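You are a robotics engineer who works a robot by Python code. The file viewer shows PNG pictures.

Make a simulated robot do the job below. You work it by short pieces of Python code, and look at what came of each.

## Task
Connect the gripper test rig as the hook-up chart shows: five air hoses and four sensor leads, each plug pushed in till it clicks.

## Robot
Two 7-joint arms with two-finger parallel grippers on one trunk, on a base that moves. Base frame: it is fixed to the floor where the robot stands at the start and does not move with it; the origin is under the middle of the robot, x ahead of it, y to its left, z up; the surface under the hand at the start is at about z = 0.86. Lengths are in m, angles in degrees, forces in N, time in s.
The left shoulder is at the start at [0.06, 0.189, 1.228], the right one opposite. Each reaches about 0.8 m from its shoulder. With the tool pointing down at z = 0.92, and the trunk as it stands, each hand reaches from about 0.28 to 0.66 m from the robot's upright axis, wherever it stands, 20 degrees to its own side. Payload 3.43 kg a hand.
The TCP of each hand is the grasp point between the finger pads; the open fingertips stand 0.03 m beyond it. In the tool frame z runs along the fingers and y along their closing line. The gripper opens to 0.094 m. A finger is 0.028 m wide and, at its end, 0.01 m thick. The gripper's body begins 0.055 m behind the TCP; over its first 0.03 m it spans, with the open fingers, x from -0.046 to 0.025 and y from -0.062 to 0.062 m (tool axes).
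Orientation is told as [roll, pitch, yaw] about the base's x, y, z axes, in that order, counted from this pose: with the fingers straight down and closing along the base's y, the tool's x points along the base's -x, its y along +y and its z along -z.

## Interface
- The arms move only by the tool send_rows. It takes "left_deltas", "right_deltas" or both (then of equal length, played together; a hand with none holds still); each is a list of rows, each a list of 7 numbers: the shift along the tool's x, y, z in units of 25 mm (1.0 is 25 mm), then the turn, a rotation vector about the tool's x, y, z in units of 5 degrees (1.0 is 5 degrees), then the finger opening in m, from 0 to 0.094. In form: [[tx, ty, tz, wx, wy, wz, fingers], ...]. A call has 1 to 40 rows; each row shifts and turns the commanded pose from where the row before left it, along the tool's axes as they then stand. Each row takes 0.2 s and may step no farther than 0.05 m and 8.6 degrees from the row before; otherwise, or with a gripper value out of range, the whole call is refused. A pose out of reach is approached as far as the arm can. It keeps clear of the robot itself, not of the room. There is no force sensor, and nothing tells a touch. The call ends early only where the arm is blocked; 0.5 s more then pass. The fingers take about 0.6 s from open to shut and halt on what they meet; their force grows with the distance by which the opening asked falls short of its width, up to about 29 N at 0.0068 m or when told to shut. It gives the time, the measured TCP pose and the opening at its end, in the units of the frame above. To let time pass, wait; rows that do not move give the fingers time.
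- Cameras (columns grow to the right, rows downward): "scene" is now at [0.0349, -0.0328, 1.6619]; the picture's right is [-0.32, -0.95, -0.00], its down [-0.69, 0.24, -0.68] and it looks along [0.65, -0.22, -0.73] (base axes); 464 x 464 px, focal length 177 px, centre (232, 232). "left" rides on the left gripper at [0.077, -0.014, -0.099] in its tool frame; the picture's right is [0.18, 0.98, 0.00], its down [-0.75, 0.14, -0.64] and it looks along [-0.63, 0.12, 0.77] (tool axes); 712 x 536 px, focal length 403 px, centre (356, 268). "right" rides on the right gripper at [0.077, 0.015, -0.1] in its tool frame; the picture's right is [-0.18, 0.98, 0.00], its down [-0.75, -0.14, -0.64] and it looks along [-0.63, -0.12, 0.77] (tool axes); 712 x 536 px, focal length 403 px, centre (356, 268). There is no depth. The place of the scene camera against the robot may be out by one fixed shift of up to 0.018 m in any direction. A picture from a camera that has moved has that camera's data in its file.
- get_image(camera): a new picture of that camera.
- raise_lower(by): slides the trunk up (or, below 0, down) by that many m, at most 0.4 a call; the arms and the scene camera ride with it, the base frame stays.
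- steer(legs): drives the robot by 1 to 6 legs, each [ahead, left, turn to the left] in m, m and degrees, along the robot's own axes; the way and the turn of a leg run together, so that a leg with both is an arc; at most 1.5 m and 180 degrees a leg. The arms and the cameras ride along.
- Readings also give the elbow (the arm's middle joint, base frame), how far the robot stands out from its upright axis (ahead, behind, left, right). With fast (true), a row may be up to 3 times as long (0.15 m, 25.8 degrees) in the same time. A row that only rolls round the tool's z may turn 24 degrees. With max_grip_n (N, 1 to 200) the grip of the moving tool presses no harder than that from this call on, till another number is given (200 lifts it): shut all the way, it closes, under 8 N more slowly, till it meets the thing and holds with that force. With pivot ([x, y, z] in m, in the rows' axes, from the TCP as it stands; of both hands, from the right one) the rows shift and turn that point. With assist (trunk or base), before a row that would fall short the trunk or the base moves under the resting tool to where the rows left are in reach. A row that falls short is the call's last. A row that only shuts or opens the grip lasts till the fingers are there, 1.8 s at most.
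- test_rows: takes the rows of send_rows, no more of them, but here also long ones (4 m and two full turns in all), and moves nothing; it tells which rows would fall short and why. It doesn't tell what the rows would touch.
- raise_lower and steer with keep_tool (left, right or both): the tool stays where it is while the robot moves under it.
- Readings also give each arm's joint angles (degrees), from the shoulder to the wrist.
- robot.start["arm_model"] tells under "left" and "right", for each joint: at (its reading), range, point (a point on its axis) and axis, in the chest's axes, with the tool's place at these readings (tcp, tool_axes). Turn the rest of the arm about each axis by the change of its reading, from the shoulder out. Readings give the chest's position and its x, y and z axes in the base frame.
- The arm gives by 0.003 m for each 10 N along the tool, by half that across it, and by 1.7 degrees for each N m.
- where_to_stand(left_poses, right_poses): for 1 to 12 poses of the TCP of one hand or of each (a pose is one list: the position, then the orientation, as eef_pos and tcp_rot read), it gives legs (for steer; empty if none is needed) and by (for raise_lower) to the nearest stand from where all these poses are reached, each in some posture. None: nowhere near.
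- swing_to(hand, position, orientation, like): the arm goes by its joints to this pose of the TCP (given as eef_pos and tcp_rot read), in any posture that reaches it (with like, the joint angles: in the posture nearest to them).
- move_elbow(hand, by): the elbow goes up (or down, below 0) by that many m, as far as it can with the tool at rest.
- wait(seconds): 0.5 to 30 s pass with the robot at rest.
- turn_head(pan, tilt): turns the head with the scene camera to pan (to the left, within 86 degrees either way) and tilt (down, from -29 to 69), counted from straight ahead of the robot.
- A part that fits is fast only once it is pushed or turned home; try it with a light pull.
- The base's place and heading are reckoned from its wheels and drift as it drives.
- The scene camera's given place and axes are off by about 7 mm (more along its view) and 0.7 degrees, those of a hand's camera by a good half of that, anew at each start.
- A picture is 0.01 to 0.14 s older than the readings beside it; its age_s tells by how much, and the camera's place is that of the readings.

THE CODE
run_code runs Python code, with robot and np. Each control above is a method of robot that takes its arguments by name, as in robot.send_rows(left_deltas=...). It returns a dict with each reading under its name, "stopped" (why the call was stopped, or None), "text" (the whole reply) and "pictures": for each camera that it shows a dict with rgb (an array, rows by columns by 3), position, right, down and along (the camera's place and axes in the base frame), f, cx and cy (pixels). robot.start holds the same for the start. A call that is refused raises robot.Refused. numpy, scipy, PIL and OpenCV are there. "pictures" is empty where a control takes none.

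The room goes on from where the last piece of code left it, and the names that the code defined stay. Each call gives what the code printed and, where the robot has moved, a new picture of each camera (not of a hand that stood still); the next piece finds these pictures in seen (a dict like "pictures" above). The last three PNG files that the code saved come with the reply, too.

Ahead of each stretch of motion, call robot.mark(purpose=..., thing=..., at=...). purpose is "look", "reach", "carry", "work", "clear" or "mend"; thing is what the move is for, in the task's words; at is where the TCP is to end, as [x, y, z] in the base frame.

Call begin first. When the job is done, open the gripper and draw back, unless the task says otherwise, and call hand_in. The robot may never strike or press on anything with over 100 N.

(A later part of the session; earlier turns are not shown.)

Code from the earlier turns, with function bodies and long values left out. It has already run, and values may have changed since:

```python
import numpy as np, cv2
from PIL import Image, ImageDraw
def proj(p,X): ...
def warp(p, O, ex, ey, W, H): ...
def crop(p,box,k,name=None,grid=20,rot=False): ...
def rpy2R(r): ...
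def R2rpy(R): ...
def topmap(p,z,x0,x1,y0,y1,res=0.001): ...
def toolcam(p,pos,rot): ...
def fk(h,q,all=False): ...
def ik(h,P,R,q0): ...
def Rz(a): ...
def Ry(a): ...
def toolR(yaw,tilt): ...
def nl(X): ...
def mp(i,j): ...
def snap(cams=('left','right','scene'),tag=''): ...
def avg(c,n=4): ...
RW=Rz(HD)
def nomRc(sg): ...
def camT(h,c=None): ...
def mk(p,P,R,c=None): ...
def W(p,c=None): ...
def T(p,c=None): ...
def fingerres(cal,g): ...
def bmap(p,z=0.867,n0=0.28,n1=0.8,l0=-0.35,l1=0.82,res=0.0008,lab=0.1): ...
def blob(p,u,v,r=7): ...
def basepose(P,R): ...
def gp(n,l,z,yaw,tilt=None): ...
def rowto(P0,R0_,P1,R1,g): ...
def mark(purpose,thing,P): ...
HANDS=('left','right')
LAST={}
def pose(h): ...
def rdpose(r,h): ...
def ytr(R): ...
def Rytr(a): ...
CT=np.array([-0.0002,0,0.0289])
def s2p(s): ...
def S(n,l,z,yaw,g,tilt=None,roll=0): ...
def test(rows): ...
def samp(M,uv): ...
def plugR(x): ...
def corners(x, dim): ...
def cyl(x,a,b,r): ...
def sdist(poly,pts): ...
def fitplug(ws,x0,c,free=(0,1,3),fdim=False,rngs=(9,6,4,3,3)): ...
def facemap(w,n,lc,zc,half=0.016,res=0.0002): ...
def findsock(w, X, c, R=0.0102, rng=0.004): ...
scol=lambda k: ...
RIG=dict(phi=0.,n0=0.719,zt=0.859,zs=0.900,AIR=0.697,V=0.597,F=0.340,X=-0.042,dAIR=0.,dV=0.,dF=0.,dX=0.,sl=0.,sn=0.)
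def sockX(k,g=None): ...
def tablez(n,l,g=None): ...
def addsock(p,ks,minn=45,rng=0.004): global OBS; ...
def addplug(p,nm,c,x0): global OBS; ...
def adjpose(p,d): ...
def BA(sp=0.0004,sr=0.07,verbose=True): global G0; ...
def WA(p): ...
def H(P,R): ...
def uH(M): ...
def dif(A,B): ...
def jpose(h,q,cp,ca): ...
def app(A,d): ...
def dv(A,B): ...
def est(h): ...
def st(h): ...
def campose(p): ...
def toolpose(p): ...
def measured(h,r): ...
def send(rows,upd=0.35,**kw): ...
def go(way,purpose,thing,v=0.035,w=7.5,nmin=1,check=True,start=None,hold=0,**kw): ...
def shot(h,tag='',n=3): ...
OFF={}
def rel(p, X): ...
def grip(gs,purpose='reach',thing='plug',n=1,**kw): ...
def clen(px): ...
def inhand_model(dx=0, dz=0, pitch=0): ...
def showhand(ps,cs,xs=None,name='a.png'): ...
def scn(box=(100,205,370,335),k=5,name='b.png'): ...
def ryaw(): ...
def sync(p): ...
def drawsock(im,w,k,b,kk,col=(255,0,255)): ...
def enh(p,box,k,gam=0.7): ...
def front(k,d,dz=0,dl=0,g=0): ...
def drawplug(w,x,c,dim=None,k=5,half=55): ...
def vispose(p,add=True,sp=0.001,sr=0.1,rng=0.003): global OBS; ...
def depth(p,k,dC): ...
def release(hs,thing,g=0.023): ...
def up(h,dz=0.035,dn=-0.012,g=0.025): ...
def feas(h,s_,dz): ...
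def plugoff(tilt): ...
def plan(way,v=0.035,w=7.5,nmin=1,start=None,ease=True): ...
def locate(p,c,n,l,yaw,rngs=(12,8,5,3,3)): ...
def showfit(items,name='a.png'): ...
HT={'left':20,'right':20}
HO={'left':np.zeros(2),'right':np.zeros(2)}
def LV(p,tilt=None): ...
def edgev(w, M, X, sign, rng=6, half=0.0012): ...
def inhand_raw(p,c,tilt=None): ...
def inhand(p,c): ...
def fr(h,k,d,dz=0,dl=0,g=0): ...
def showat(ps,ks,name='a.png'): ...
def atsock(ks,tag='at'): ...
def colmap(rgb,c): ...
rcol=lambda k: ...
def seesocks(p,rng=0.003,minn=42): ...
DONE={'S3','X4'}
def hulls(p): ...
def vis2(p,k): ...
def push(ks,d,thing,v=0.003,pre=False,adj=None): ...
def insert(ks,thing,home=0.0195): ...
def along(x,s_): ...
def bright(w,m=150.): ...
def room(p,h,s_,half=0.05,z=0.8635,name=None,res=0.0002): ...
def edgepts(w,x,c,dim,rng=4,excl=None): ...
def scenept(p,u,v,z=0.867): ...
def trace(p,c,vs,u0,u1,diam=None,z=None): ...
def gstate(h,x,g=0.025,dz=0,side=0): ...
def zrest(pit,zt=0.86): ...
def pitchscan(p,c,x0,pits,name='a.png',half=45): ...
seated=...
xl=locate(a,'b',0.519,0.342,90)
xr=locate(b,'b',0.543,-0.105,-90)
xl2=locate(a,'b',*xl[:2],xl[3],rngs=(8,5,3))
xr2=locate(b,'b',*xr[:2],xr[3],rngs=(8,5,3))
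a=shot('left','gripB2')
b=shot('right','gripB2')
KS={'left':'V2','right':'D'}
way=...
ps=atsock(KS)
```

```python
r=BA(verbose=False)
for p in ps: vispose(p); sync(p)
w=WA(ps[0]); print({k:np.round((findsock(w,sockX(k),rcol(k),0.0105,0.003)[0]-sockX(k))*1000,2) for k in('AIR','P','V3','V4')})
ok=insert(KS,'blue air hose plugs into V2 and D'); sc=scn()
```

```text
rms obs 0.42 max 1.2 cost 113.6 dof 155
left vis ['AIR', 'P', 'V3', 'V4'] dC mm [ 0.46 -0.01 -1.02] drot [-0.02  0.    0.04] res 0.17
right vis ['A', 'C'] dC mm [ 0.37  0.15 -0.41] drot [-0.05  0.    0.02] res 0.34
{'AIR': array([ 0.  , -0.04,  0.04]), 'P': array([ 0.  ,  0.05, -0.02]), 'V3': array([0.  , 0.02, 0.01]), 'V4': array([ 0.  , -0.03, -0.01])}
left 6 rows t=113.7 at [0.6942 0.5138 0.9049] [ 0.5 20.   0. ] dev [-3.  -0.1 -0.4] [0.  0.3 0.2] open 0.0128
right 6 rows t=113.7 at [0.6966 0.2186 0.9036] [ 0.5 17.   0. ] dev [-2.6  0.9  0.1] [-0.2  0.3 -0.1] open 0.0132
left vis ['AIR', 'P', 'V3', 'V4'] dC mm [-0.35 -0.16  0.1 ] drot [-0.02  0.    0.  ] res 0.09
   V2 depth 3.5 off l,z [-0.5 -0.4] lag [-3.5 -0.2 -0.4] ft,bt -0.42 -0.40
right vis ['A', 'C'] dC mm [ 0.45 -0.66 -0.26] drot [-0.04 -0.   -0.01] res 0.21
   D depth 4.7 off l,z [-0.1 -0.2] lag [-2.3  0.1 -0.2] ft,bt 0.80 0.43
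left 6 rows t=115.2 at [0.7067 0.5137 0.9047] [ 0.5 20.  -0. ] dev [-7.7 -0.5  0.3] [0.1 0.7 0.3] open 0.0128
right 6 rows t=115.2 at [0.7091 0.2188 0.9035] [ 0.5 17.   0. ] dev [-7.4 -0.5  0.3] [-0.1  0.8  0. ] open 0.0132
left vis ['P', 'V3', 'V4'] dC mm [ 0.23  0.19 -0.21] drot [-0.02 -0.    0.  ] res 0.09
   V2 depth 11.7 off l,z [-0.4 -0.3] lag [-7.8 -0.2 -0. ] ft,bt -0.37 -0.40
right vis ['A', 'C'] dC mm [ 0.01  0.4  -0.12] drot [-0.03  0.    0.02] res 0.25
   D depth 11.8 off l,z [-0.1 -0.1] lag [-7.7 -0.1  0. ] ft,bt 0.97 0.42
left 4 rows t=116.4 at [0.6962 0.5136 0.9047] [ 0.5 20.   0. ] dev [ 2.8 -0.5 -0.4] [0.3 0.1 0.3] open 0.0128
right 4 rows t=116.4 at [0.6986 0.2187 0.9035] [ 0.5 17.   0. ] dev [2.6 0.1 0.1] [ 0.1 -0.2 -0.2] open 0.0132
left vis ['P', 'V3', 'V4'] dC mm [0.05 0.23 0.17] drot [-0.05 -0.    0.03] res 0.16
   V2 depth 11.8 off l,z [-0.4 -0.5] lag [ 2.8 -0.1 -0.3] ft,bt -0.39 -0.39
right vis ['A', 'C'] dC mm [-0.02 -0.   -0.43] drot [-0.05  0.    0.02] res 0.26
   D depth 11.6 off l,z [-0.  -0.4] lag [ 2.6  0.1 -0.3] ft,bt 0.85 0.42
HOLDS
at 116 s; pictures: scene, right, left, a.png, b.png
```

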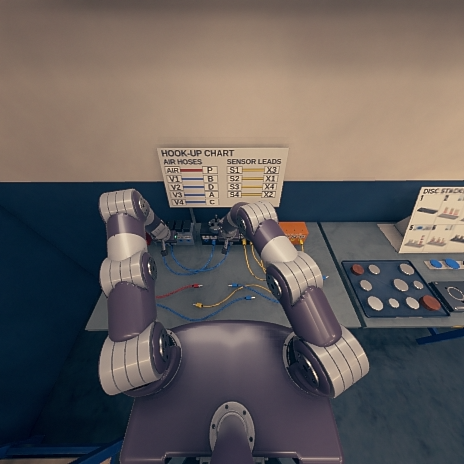

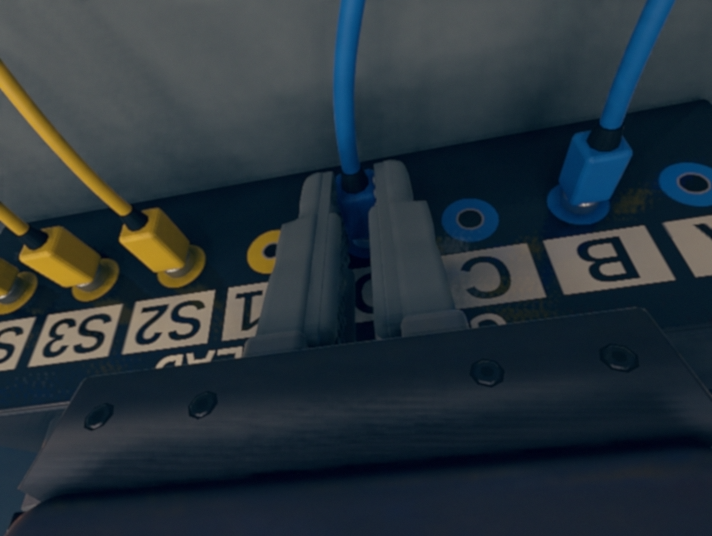

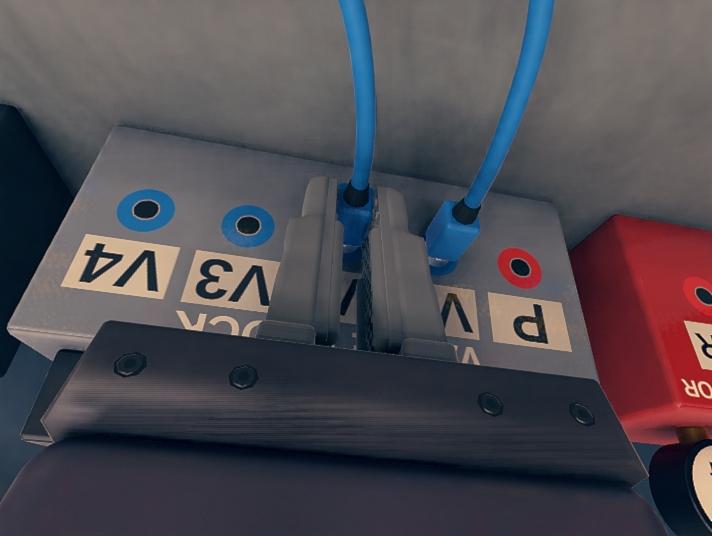

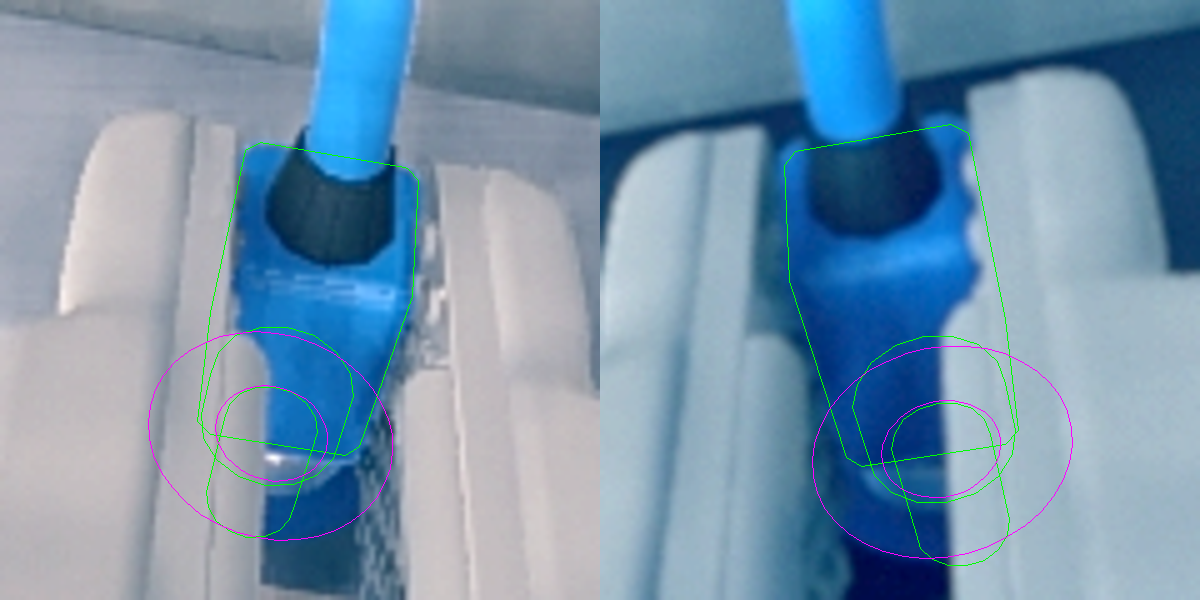

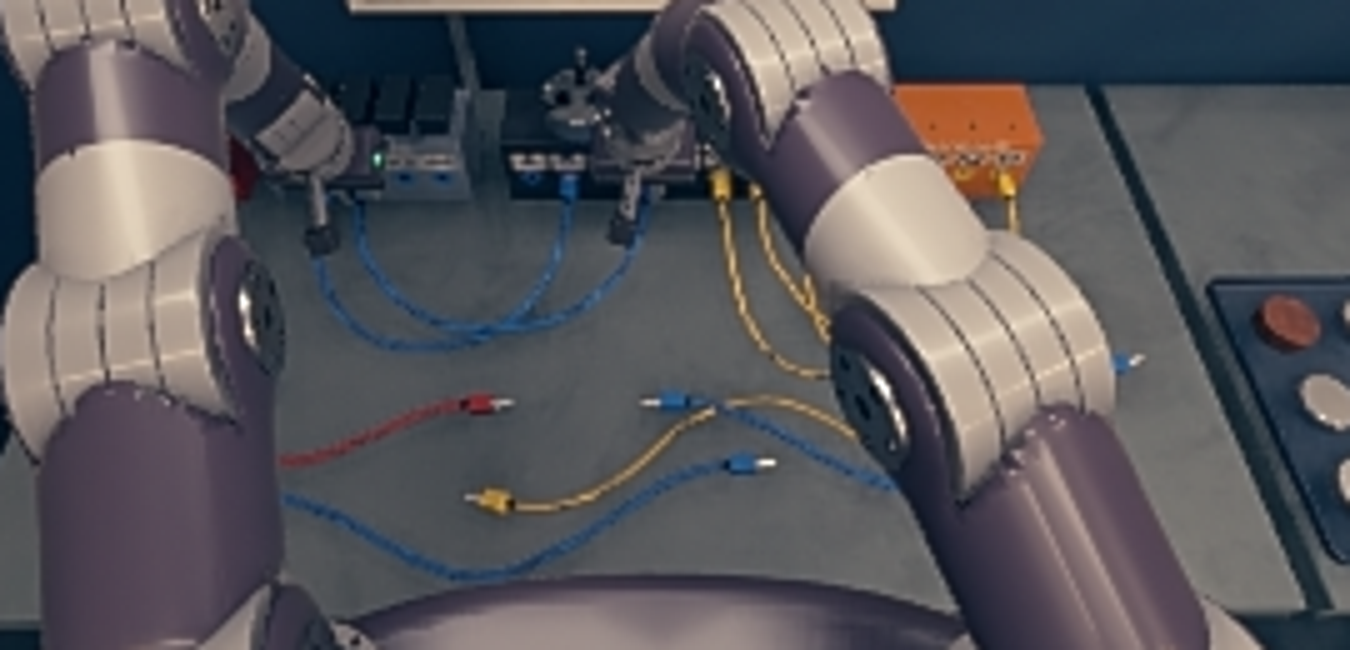

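```python
release(HANDS,'blue air hose plugs')
HT.update(left=18,right=17)
way={'left':[up('left'),S(0.58,0.44,0.955,-40,0.026,19),S(0.49,0.372,0.925,-85,0.026,18),S(0.485,0.366,0.90,-90,0.026,18)],
     'right':[up('right'),S(0.65,0.13,0.955,-25,0.026,17),S(0.62,0.04,0.955,-60,0.026,17),S(0.615,0.025,0.95,-68,0.026,17)]}
r=go(way,'reach','red air hose',v=[0.02,0.035,0.03,0.02])
a=shot('left','hovR');b=shot('right','sideX1',6); sc=scn()
xl=locate(a,'r',0.485,0.366,-90)
Image.fromarray(np.hstack([room(a,'left',gstate('left',xl,0.024))[:500],drawplug(W(a),xl,'r',k=5,half=50)])).save('a.png')
```

```text
open [0.023, 0.0231]
left 19 rows t=122.5 at [0.4854 0.3655 0.9007] [-90.   18.1   0. ] dev [ 1.  -1.2  1.8] [-0.3 -0.   0.1] open 0.0259
right 19 rows t=122.5 at [0.6146 0.025  0.9506] [-68.   16.9   0. ] dev [-1.1 -0.2  1.8] [ 0.2 -0.   0.1] open 0.026
left plug [  0.4825   0.3707   0.867  -90.4774] err 0.14 [132]
at 123 s; pictures: scene, right, left, b.png, a.png
```

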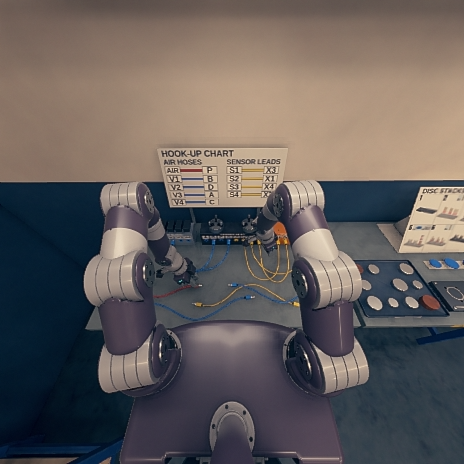

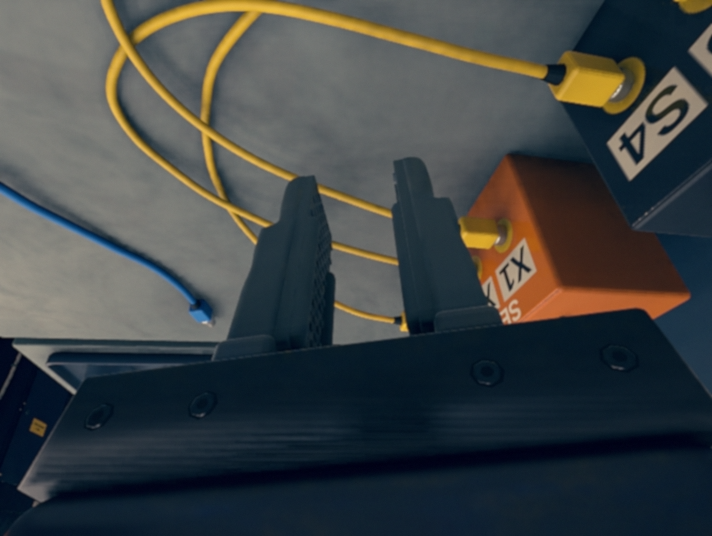

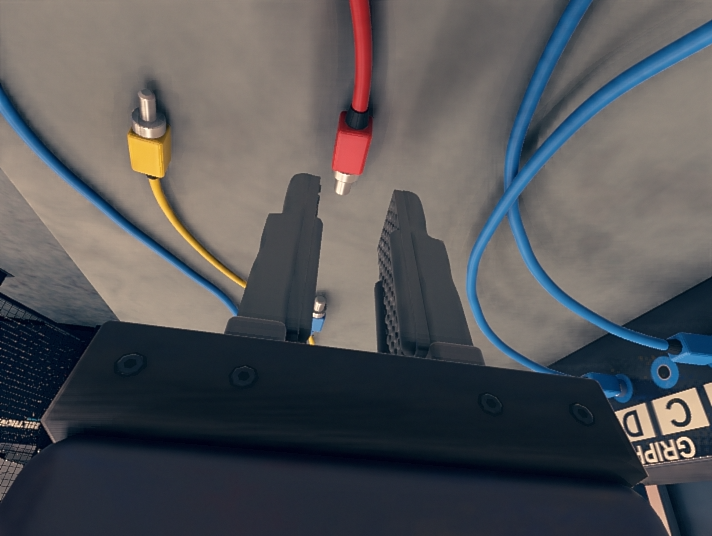

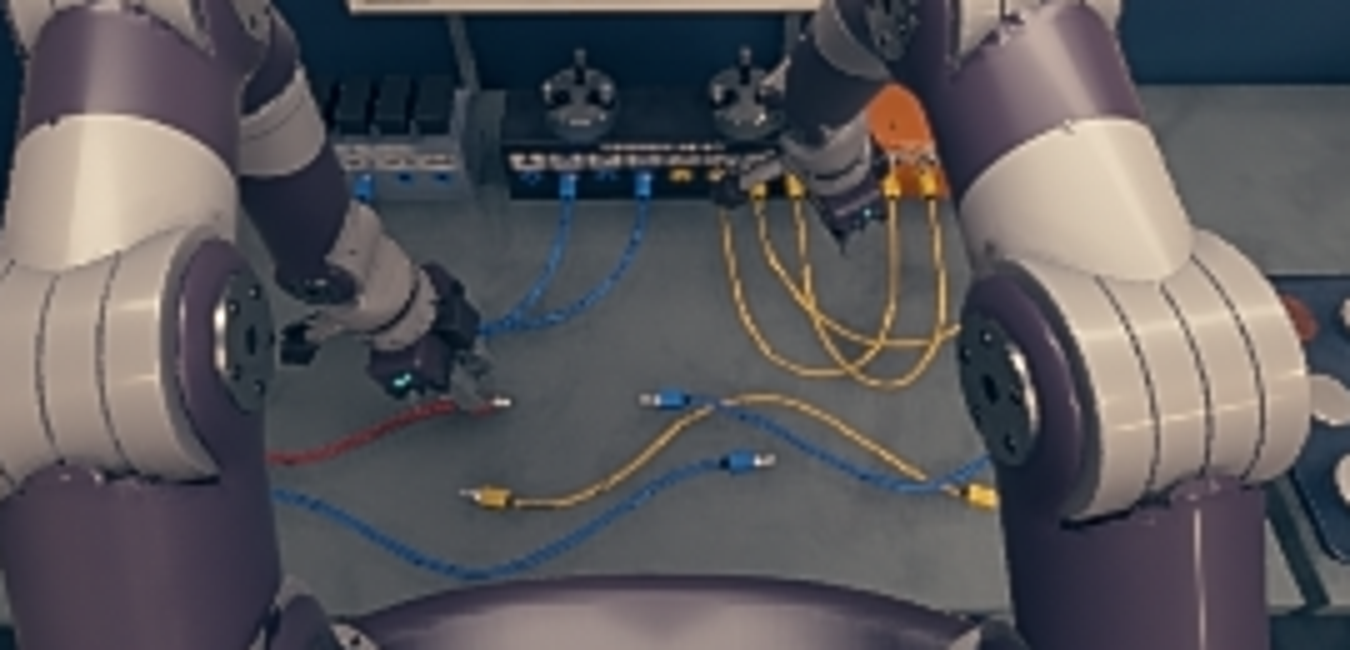

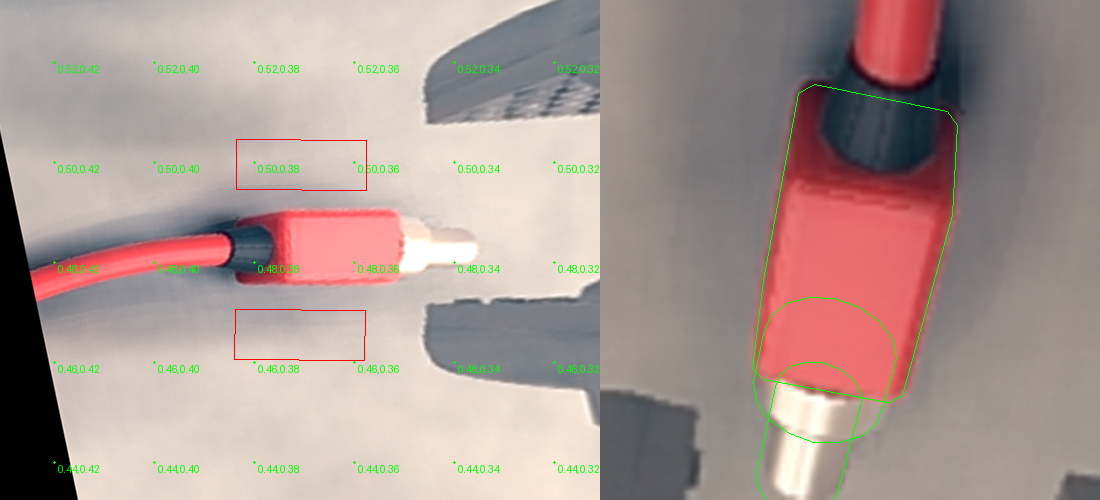

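```python
def seatview(p,k,half=35,kk=8):
    w=WA(p); X=sockX(k); f=findsock(w,X,rcol(k),0.0105,0.003)
    x=np.r_[X-[0.017,0,0],ryaw(),0,0]; cu=proj(w,x[:3]); im=Image.fromarray(drawplug(w,x,scol(k),k=kk,half=half)); drawsock(im,w,k,np.array([int(cu[0])-half,int(cu[1])-half]),kk); return np.array(im)
Image.fromarray(np.hstack([seatview(b,'X1'),np.array(enh(b,(450,198,520,268),8)),seatview(b,'S4',56,5)])).save('b.png')
print(RIG)
r=go({'left':[gstate('left',xl,0.025,dz=0.012),gstate('left',xl,0.025,dz=-0.0005)]},'reach','red air hose plug',v=[0.014,0.01])
r=grip({'left':0},thing='red air hose plug')
a=shot('left','gripR'); inhand(a,'r'); showhand([a],'r',[HO['left']])
```

```text
{'phi': -0.009455587254518418, 'n0': 0.7186398580950154, 'zt': 0.8605332575203217, 'zs': 0.9045122495419817, 'AIR': 0.6889680006645632, 'V': 0.5939781480808048, 'F': 0.33880605459931873, 'X': -0.04112296827919711, 'dAIR': -8.512371068927103e-05, 'dV': -3.6427709640587e-05, 'dF': 4.744044296250543e-05, 'dX': 7.403545496334536e-05, 'sl': 0.00017782065056227506, 'sn': 0.0004257202100717076}
left 4 rows t=123.8 at [0.4828 0.3711 0.8662] [-90.5  18.    0.1] dev [0.8 0.7 0.6] [ 0.  -0.2  0. ] open 0.0259
grip {'left': (0.0131, array([-0.2,  0. ,  0.4]))} 124.3
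left in hand: ft 2.11 bt 4.06 offset f,up [0.89 1.99]
at 124 s; pictures: scene, left, b.png, a.png
```

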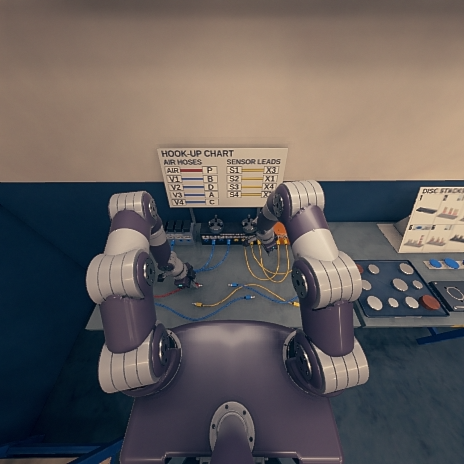

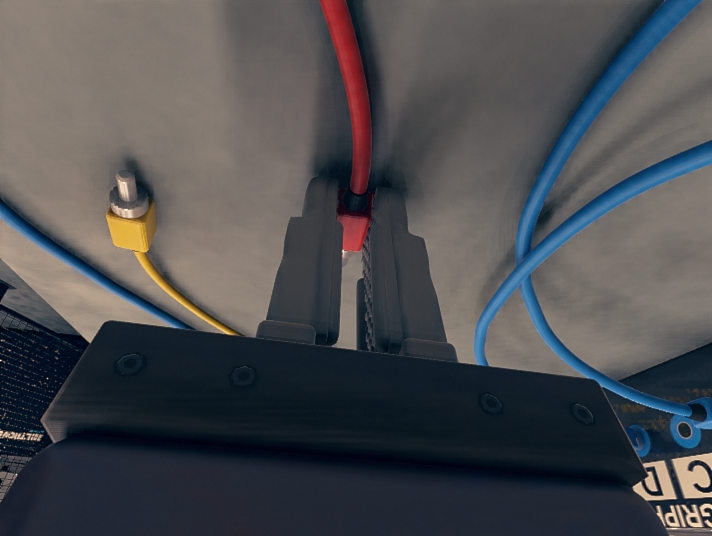

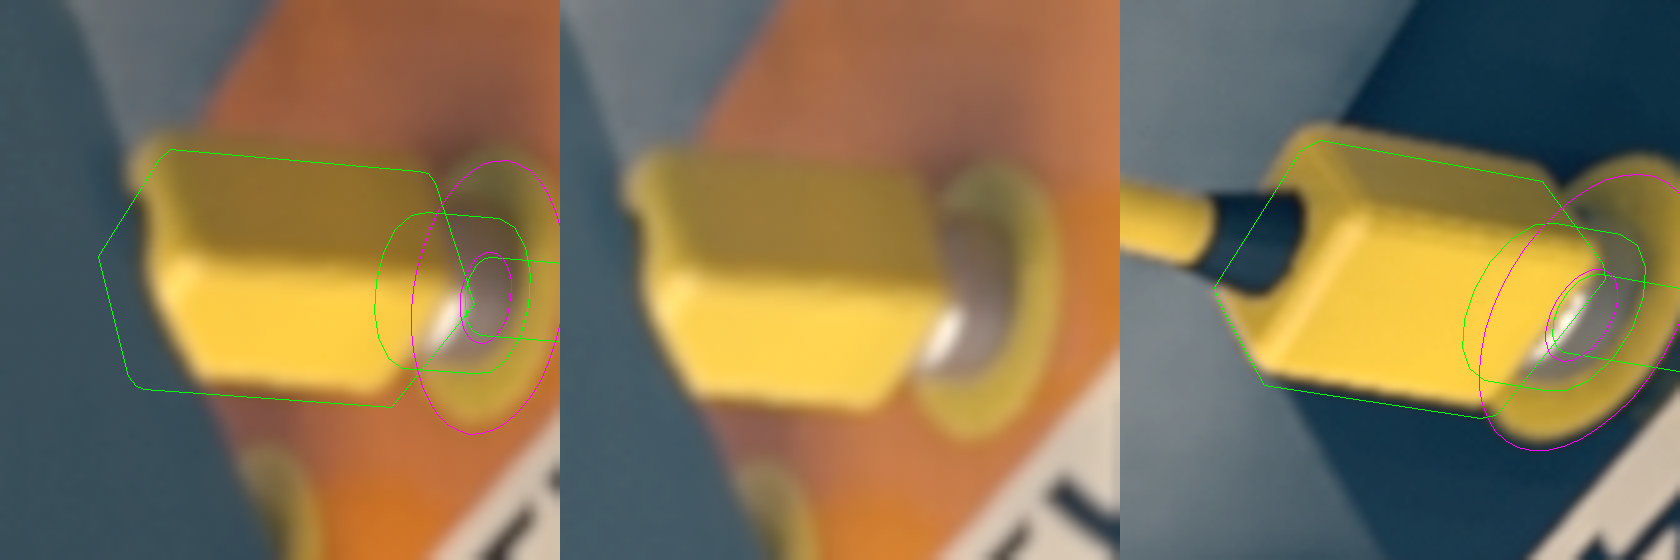

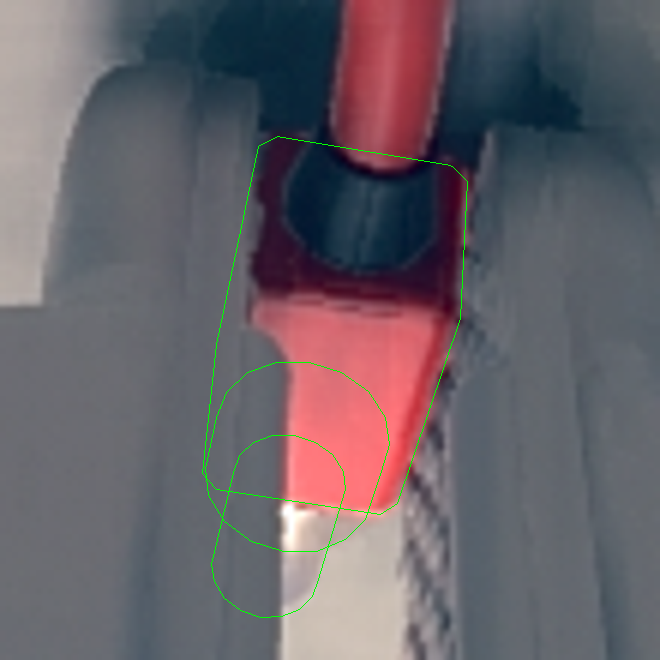

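```python
KS={'left':'P'}
way={'left':[S(0.49,0.372,0.90,-86,0,18),S(0.60,0.46,0.955,-45,0,18),fr('left','P',0.026,0.03,-0.01),fr('left','P',0.007)],
     'right':[S(0.60,-0.01,0.955,-69,0.026,17),S(0.555,-0.15,0.945,-72,0.026,17),S(0.524,-0.228,0.915,-74,0.026,17),S(0.5215,-0.2325,0.90,-74,0.026,17)]}
r=go(way,'carry','red air hose to P',v=[0.018,0.035,0.03,0.014])
ps=atsock(KS); sc=scn()
```

```text
left 21 rows t=129.3 at [0.6783 0.5931 0.9027] [ 0.5 17.9 -0. ] dev [-0.4 -1.5  0.2] [-0.1  0.2 -0.2] open 0.0131
right 21 rows t=129.3 at [ 0.5221 -0.2329  0.8997] [-73.9  17.    0.1] dev [ 1.5 -1.2 -0.7] [ 0.  -0.2  0.2] open 0.026
left in hand: ft 1.85 bt 2.20 offset f,up [0.7  1.57]
left vis ['AIR', 'V3'] dC mm [-0.38 -1.08 -0.21] drot [-0.01  0.   -0.02] res 0.05
at 129 s; pictures: scene, right, left, a.png, b.png
```

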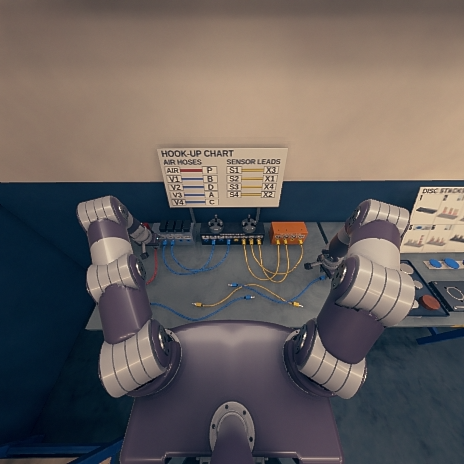

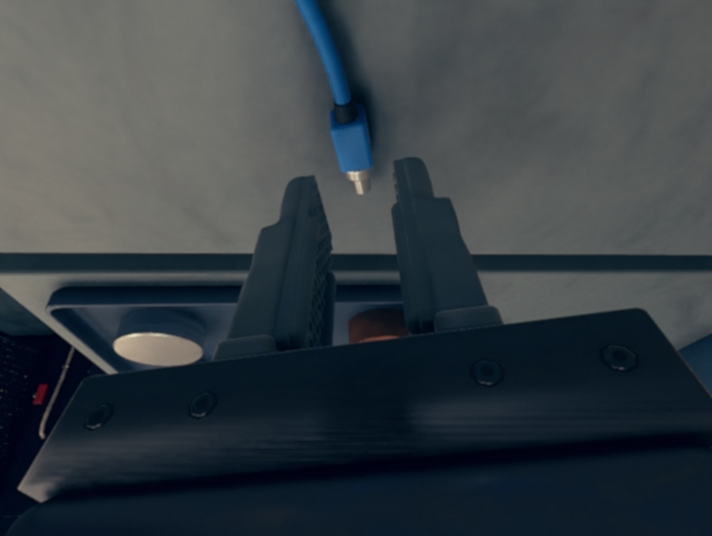

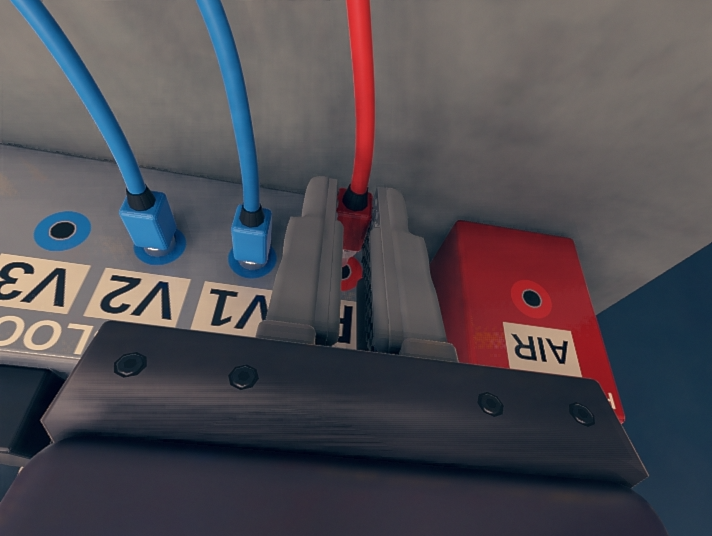

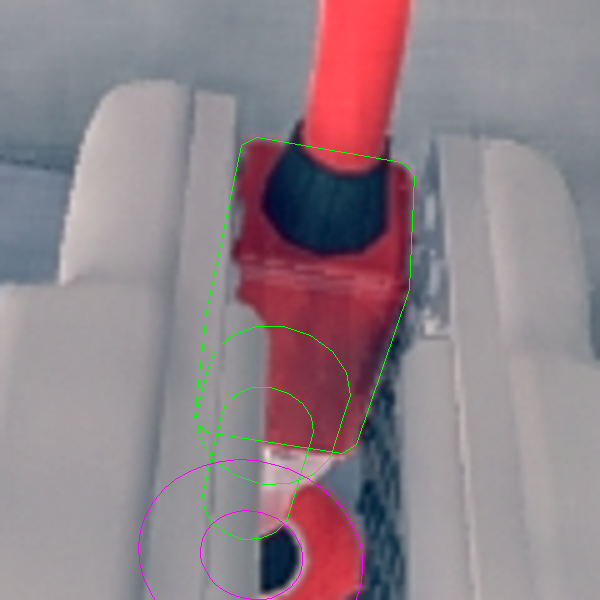

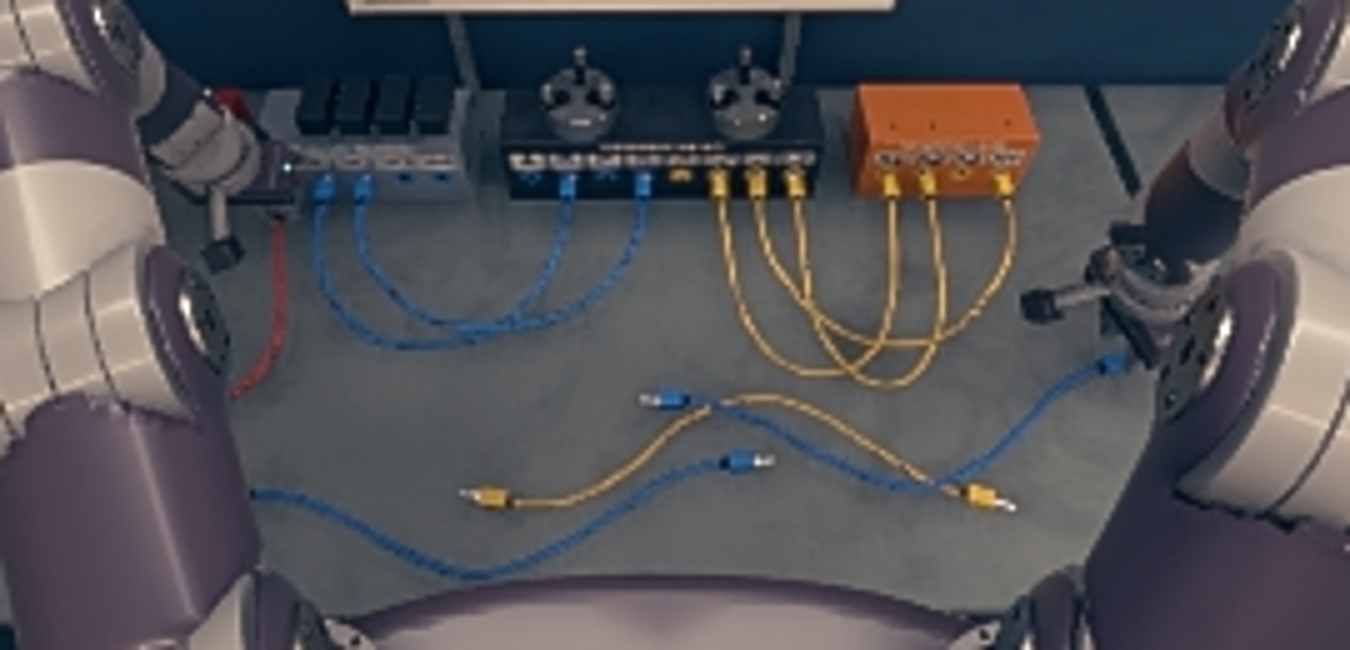

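```python
def insert(ks,thing,home=0.0195,pull=0.009,minlag=0.0055):
    res=push(ks,0.007,thing,0.003,pre=True)
    if min(x[0] for x in res.values())<0.0022: print('NOT ENTERED'); return False
    adj={h:(0.6*res[h][1][2],0.6*res[h][1][1]) for h in ks}; LAST['adj']=adj
    res=push(ks,home,thing,0.003,adj=adj)
    if min(x[0] for x in res.values())<0.0107 or max(x[1][0] for x in res.values())>-minlag: print('NOT SURE HOME'); return False
    d0={h:res[h][0] for h in ks}
    res=push(ks,pull,'light pull: '+thing,0.005,adj=adj)
    ok=all(res[h][0]>d0[h]-0.001 for h in ks); print('HOLDS' if ok else 'PULLED OUT?')
    if ok: DONE.update(ks.values())
    return ok
ok=insert(KS,'red air hose plug into P',home=0.0185,pull=0.0093,minlag=0.005); sc=scn()
```

```text
left 7 rows t=131.1 at [0.6927 0.5938 0.903 ] [ 0.5 18.  -0. ] dev [-2.1  1.2  0.6] [0.2 0.1 0.2] open 0.0131
left vis ['AIR', 'V3'] dC mm [-0.66 -1.24  0.01] drot [-0.01  0.01 -0.05] res 0.09
   P depth 4.2 off l,z [-0.2  0.6] lag [-2.8  0.1  0.6] ft,bt 1.93 2.07
left 5 rows t=132.2 at [0.7042 0.5939 0.9034] [ 0.5 18.  -0. ] dev [-8.4  0.6  0.8] [-0.1  0.7  0.1] open 0.0131
left vis ['AIR', 'V3'] dC mm [ 0.23 -0.65 -0.06] drot [-0.05 -0.    0.01] res 0.09
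   P depth 9.9 off l,z [-0.1  1. ] lag [-8.6 -0.1  0.6] ft,bt 1.90 2.04
NOT SURE HOME
at 132 s; pictures: scene, left, a.png, b.png
```

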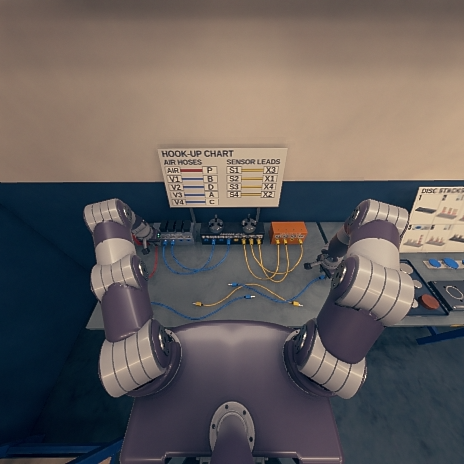

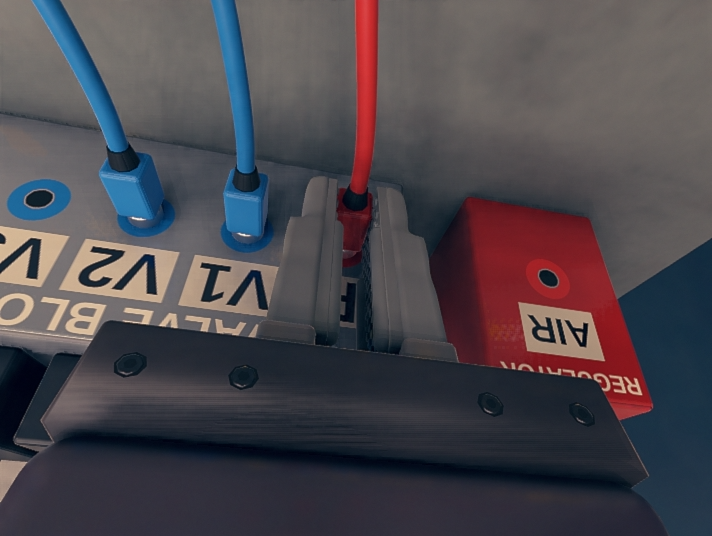

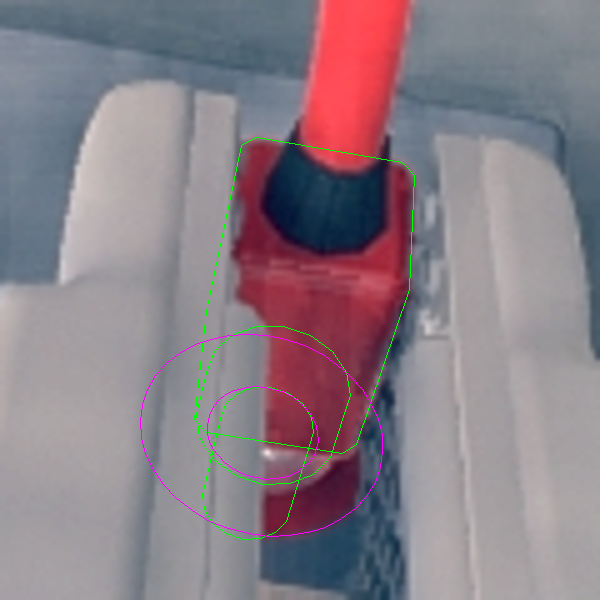

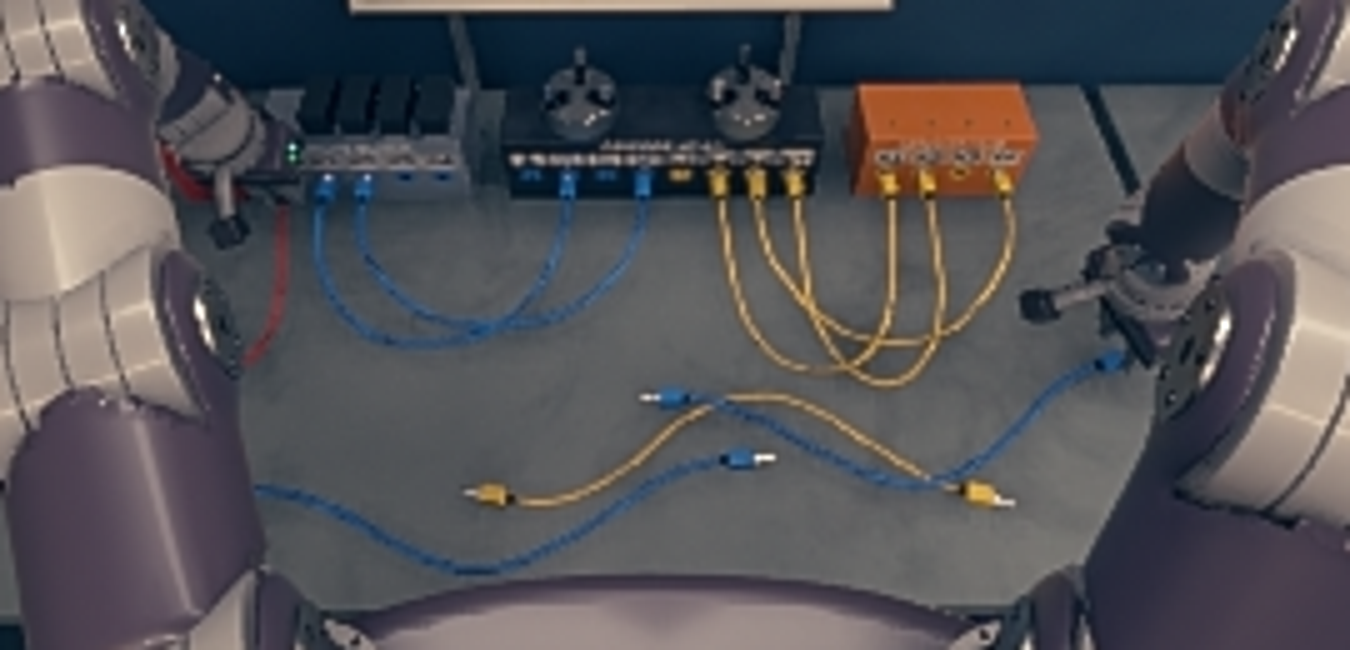

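```python
res=push(KS,0.0072,'light pull: red air hose plug in P',0.005,adj=LAST['adj'])
if res['left'][0]>0.009:
    release(['left'],'red air hose plug',0.023); DONE.add('P')
    a=shot('left','relP',4); vispose(a,add=False)
    Image.fromarray(np.hstack(seated(a,['P','V1','V2']))).save('a.png')
```

```text
left 4 rows t=133.1 at [0.6929 0.5938 0.9034] [ 0.5 18.  -0. ] dev [1.9 0.  0.3] [ 0.2 -0.4  0.1] open 0.0131
left vis ['AIR', 'V3'] dC mm [ 0.6  -0.05 -0.27] drot [-0. -0.  0.] res 0.07
   P depth 9.8 off l,z [-0.1  0.5] lag [2.6 0.  0.1] ft,bt 1.92 2.05
open [0.0228]
left vis ['AIR', 'V3'] dC mm [-1.28  0.98 -0.65] drot [ 0.05  0.01 -0.02] res 0.14
P centre to face 17.9 mm 1.0 0.72 [128]
V1 centre to face 17.4 mm -4.5 0.87 [136]
V2 centre to face 17.7 mm 0.3 0.62 [152]
at 134 s; pictures: scene, left, a.png
```

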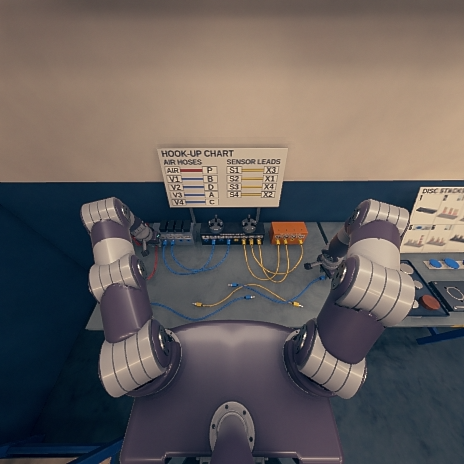

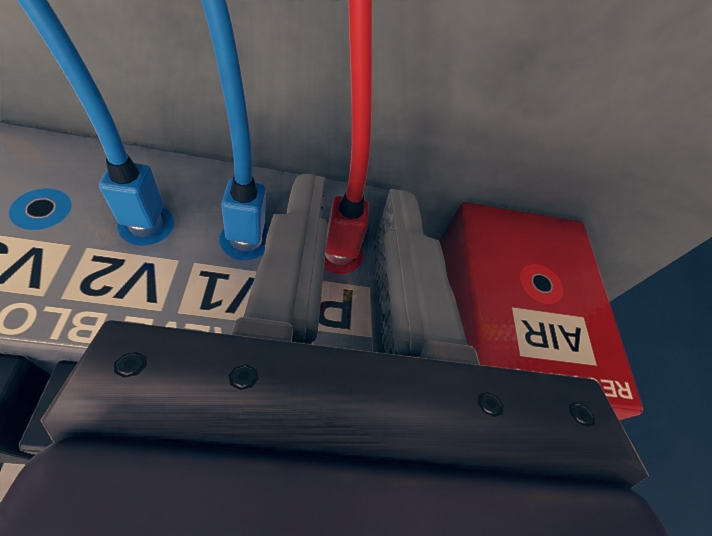

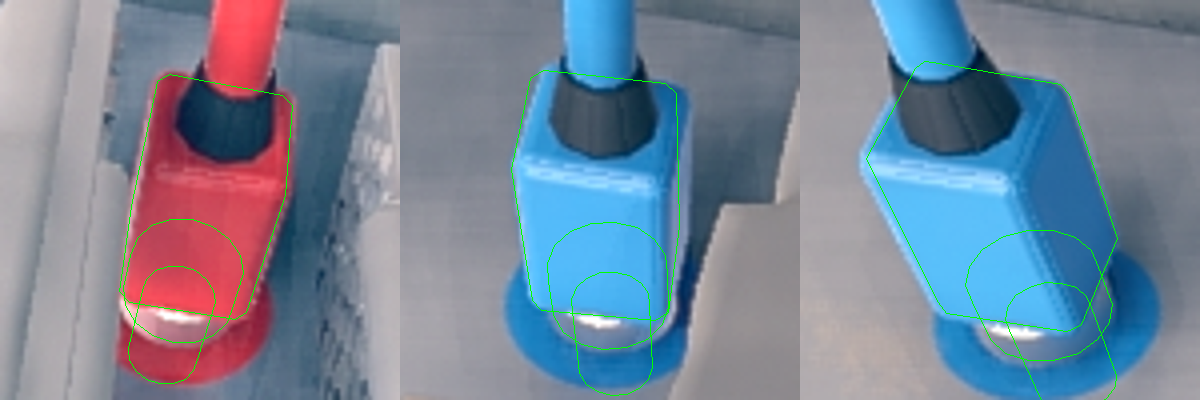

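```python
HT.update(left=17,right=17)
way={'left':[up('left'),S(0.59,0.42,0.955,40,0.026,18),S(0.495,0.21,0.925,85,0.026,17),S(0.488,0.192,0.90,90,0.026,17)]}
r=go(way,'reach','blue air hose',v=[0.02,0.04,0.04,0.02],upd=0.5)
a=shot('left','hovB4'); 
m=measured('right',r); OFF['right']=OFF['right']+0.3*(m-OFF['right']); b=shot('right','hovB4',4)
xl=locate(a,'b',0.488,0.19,90); xr=locate(b,'b',0.5215,-0.2325,-74)
Image.fromarray(np.vstack([np.hstack([room(p,h,gstate(h,x,0.023))[:500],drawplug(W(p),x,'b',k=5,half=50)]) for p,h,x in((a,'left',xl),(b,'right',xr))])).save('a.png'); sc=scn()
```

```text
Traceback (most recent call last):
  File "code81", line 4, in <module>
    r=go(way,'reach','blue air hose',v=[0.02,0.04,0.04,0.02],upd=0.5)
RuntimeError: left hand would fall short: row 6, 7, 8, 9, 10 (row 6: joint 5 at its end (1 is at the shoulder); short by 0.004 m and 1.0 degrees; another posture of the arm reaches the last pose; with assist the robot looks for a place from which the rows are in reach)
at 134 s; pictures: scene
```

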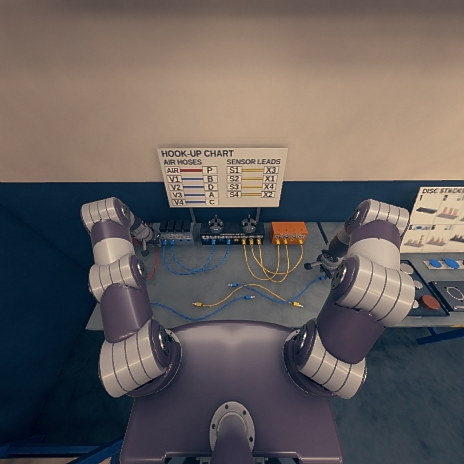

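```python
r=LAST['r']; print(r['text']); CH=RW.T@np.array(r['chest position'])
def track(h,ss,q0):
    q=np.array(q0,float); out=[]
    for s_ in ss:
        P,R=s2p(s_); q,e=ik(h,P-CH,R,q); out.append(np.r_[q,e])
    return np.round(out,0)
rows,ss=plan(way,v=[0.02,0.04,0.04,0.02]); print(track('left',ss['left'],r['left_joint angles']))
```

```text
time_s: 133.7
left_eef_pos: [0.8989, -0.1147, 0.9296]
left_tcp_rot: [0.1, -18.0, -47.7]
left_opening: 0.0228
left_joint angles: [25.2, 70.6, -10.7, 87.4, -155.3, -17.6, 132.9]
left_elbow: [0.6909, 0.0014, 1.3376]
right_eef_pos: [0.1773, -0.5379, 0.9276]
right_tcp_rot: [0.2, -17.1, -122.1]
right_opening: 0.026
right_joint angles: [29.2, 35.9, 37.9, 89.6, -71.2, 12.3, 114.0]
right_elbow: [0.183, -0.3775, 1.3716]
left joints allow a turn about the tool's z of: [300.0, -40.0]
trunk travel left (down, up): [-0.805, 0.185]
robot x, y, heading: [0.2292, 0.0412, -48.3]
stands out: [0.585, 0.253, 0.447, 0.455]
chest position: [0.2328, 0.041, 1.2331]
chest axes: [[0.6632, -0.7485, -0.0017], [0.7485, 0.6632, -0.0002], [0.0013, -0.0012, 1.0]]
head pan, tilt: [0.1, 50.1]
[[  25.   71.  -11.   87. -156.  -18.  134.    0.]
 [  25.   70.  -11.   88. -156.  -18.  134.    0.]
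 [  25.   67.  -11.   90. -157.  -19.  134.    0.]
 [  25.   65.  -11.   93. -156.  -19.  133.    0.]
 [  24.   62.  -10.   97. -155.  -16.  136.    0.]
 [  22.   58.   -9.  104. -157.  -10.  145.    0.]
 [  17.   57.  -12.  113. -163.   -4.  161.    2.]
 [  11.   55.  -12.  119.  -70.    4.   81.    0.]
 [   5.   47.    0.  117.  -88.    8.  113.    0.]
 [  -2.   44.    3.  118.  -85.   12.  124.    0.]
 [  -7.   44.    4.  119.  -79.   14.  130.    0.]
 [ -14.   44.    3.  119.  -71.   17.  134.    0.]
 [ -20.   45.    2.  119.  -60.   20.  138.    0.]
 [ -26.   47.    1.  117.  -50.   23.  140.    0.]
 [ -31.   49.    0.  115.  -42.   26.  143.    0.]
 [ -35.   51.   -1.  112.  -35.   28.  146.    0.]
 [ -38.   53.   -1.  110.  -30.   30.  148.    0.]
 [ -40.   55.   -1.  108.  -27.   32.  151.    0.]
 [ -41.   58.   -1.  105.  -25.   32.  153.    0.]
 [ -41.   59.   -1.  104.  -25.   32.  154.    0.]]
at 134 s; pictures: none, as the robot has not moved
```

```python
s1=up('left',0.06,-0.035,0.026)
rows,ss=plan({'left':[up('left'),s1]},v=0.02); print(test(rows))
q1=track('left',ss['left'],r['left_joint angles'])[-1][:7]
s2=S(0.49,0.2,0.95,88,0.026,17); P2,R2=s2p(s2)
q2,e=ik('left',P2-CH,R2,np.array([-41,50,10,90,-25,35,150.])); print(q1,q2,e)
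for t in np.linspace(0,1,11):
    P,R=fk('left',q1+(q2-q1)*t); print(np.round(P+CH+R@CT,3),np.round(ytr(R),0))
```

```text
every row is in reach
[  27.   59.  -10.  100. -154.  -18.  130.] [-40.3737  43.7083  12.6166 100.2443 -22.6739  36.4347 148.1978] 1.7517148657888478e-05
[0.649 0.592 0.956] [ 1. 17. -1.]
[0.686 0.542 0.962] [10. 22. -4.]
[0.712 0.494 0.968] [20. 24. -8.]
[0.725 0.449 0.972] [ 30.  26. -12.]
[0.726 0.406 0.973] [ 40.  25. -15.]
[0.714 0.366 0.972] [ 50.  23. -17.]
[0.691 0.329 0.968] [ 59.  21. -16.]
[0.656 0.293 0.962] [ 67.  19. -14.]
[0.61  0.26  0.956] [ 75.  17. -11.]
[0.554 0.229 0.952] [82. 17. -6.]
[0.49 0.2  0.95] [88. 17.  0.]
at 134 s; pictures: scene
```

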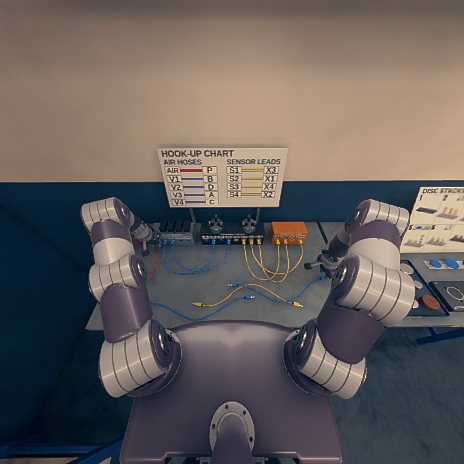

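```python
for s1 in (S(0.54,0.55,0.965,10,0.026,17),S(0.52,0.52,0.965,15,0.026,15),S(0.50,0.50,0.965,15,0.026,15)):
    rows,ss=plan({'left':[up('left'),s1]},v=[0.02,0.04]); print(s1,test(rows))
    q1=track('left',ss['left'],r['left_joint angles'])[-1][:7]; print(q1)
    print([np.round((lambda P,R:P+CH+R@CT)(*fk('left',q1+(q2-q1)*t)),2).tolist() for t in np.linspace(0,1,7)])
```

```text
[ 0.54   0.55   0.965 10.    17.     0.     0.026] every row is in reach
[  27.   20.   39.  103. -112.   -5.   96.]
[[0.54, 0.55, 0.96], [0.58, 0.51, 0.97], [0.6, 0.46, 0.97], [0.61, 0.4, 0.96], [0.59, 0.33, 0.96], [0.55, 0.27, 0.95], [0.49, 0.2, 0.95]]
[ 0.52   0.52   0.965 15.    15.     0.     0.026] every row is in reach
[  22.   15.   43.  106. -121.   -2.  114.]
[[0.52, 0.52, 0.97], [0.56, 0.49, 0.97], [0.59, 0.44, 0.97], [0.6, 0.39, 0.97], [0.58, 0.33, 0.96], [0.55, 0.27, 0.96], [0.49, 0.2, 0.95]]
[ 0.5    0.5    0.965 15.    15.     0.     0.026] every row is in reach
[  20.    5.   54.  105. -115.   -1.  111.]
[[0.5, 0.5, 0.97], [0.54, 0.48, 0.97], [0.57, 0.44, 0.98], [0.58, 0.39, 0.97], [0.57, 0.33, 0.97], [0.54, 0.27, 0.96], [0.49, 0.2, 0.95]]
at 134 s; pictures: scene
```

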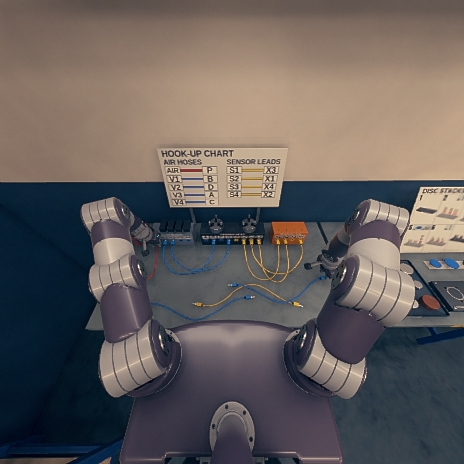

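```python
way={'left':[up('left'),S(0.525,0.515,0.965,18,0.026,16),S(0.495,0.23,0.93,80,0.026,17),S(0.488,0.192,0.90,90,0.026,17)]}
rows,ss=plan(way,v=[0.02,0.04,0.04,0.02]); print(len(rows['left']),test(rows)); print(track('left',ss['left'],r['left_joint angles']))
ext={'left':way['left']+[S(0.488,0.192,0.867,90,0,17),S(0.5,0.3,0.98,70,0,17),S(0.62,0.47,0.97,20,0,17),S(0.70,0.474,0.904,0,0,17)]}
rows2,_=plan(ext,v=[0.03,0.045,0.045,0.04,0.045,0.045,0.045,0.045],w=8.4,ease=False); print(len(rows2['left']),test({'left':rows2['left'][:40]}))
```

```text
20 every row is in reach
[[  25.   71.  -11.   87. -156.  -18.  134.    0.]
 [  25.   70.  -11.   88. -157.  -19.  135.    0.]
 [  25.   67.  -11.   91. -157.  -19.  134.    0.]
 [  26.   64.  -11.   94. -156.  -18.  133.    0.]
 [  26.   58.   -9.  103. -150.  -14.  129.    0.]
 [  26.   48.   -0.  110. -135.   -8.  116.    0.]
 [  25.   29.   28.  105. -122.   -5.  109.    0.]
 [  22.   16.   43.  104. -117.   -2.  111.    0.]
 [  18.   12.   47.  105. -113.    1.  115.    0.]
 [  12.   10.   49.  107. -108.    4.  121.    0.]
 [   4.   10.   49.  108. -100.    8.  128.    0.]
 [  -5.   13.   46.  110.  -90.   11.  134.    0.]
 [ -13.   17.   41.  110.  -79.   15.  139.    0.]
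 [ -21.   23.   36.  110.  -65.   18.  141.    0.]
 [ -27.   28.   31.  108.  -53.   21.  141.    0.]
 [ -32.   33.   28.  104.  -42.   25.  142.    0.]
 [ -35.   37.   26.  100.  -34.   29.  144.    0.]
 [ -38.   40.   24.   97.  -30.   31.  146.    0.]
 [ -39.   43.   23.   94.  -26.   33.  148.    0.]
 [ -41.   46.   23.   91.  -24.   34.  151.    0.]
 [ -41.   47.   22.   90.  -23.   34.  152.    0.]]
34 every row is in reach
at 134 s; pictures: scene
```

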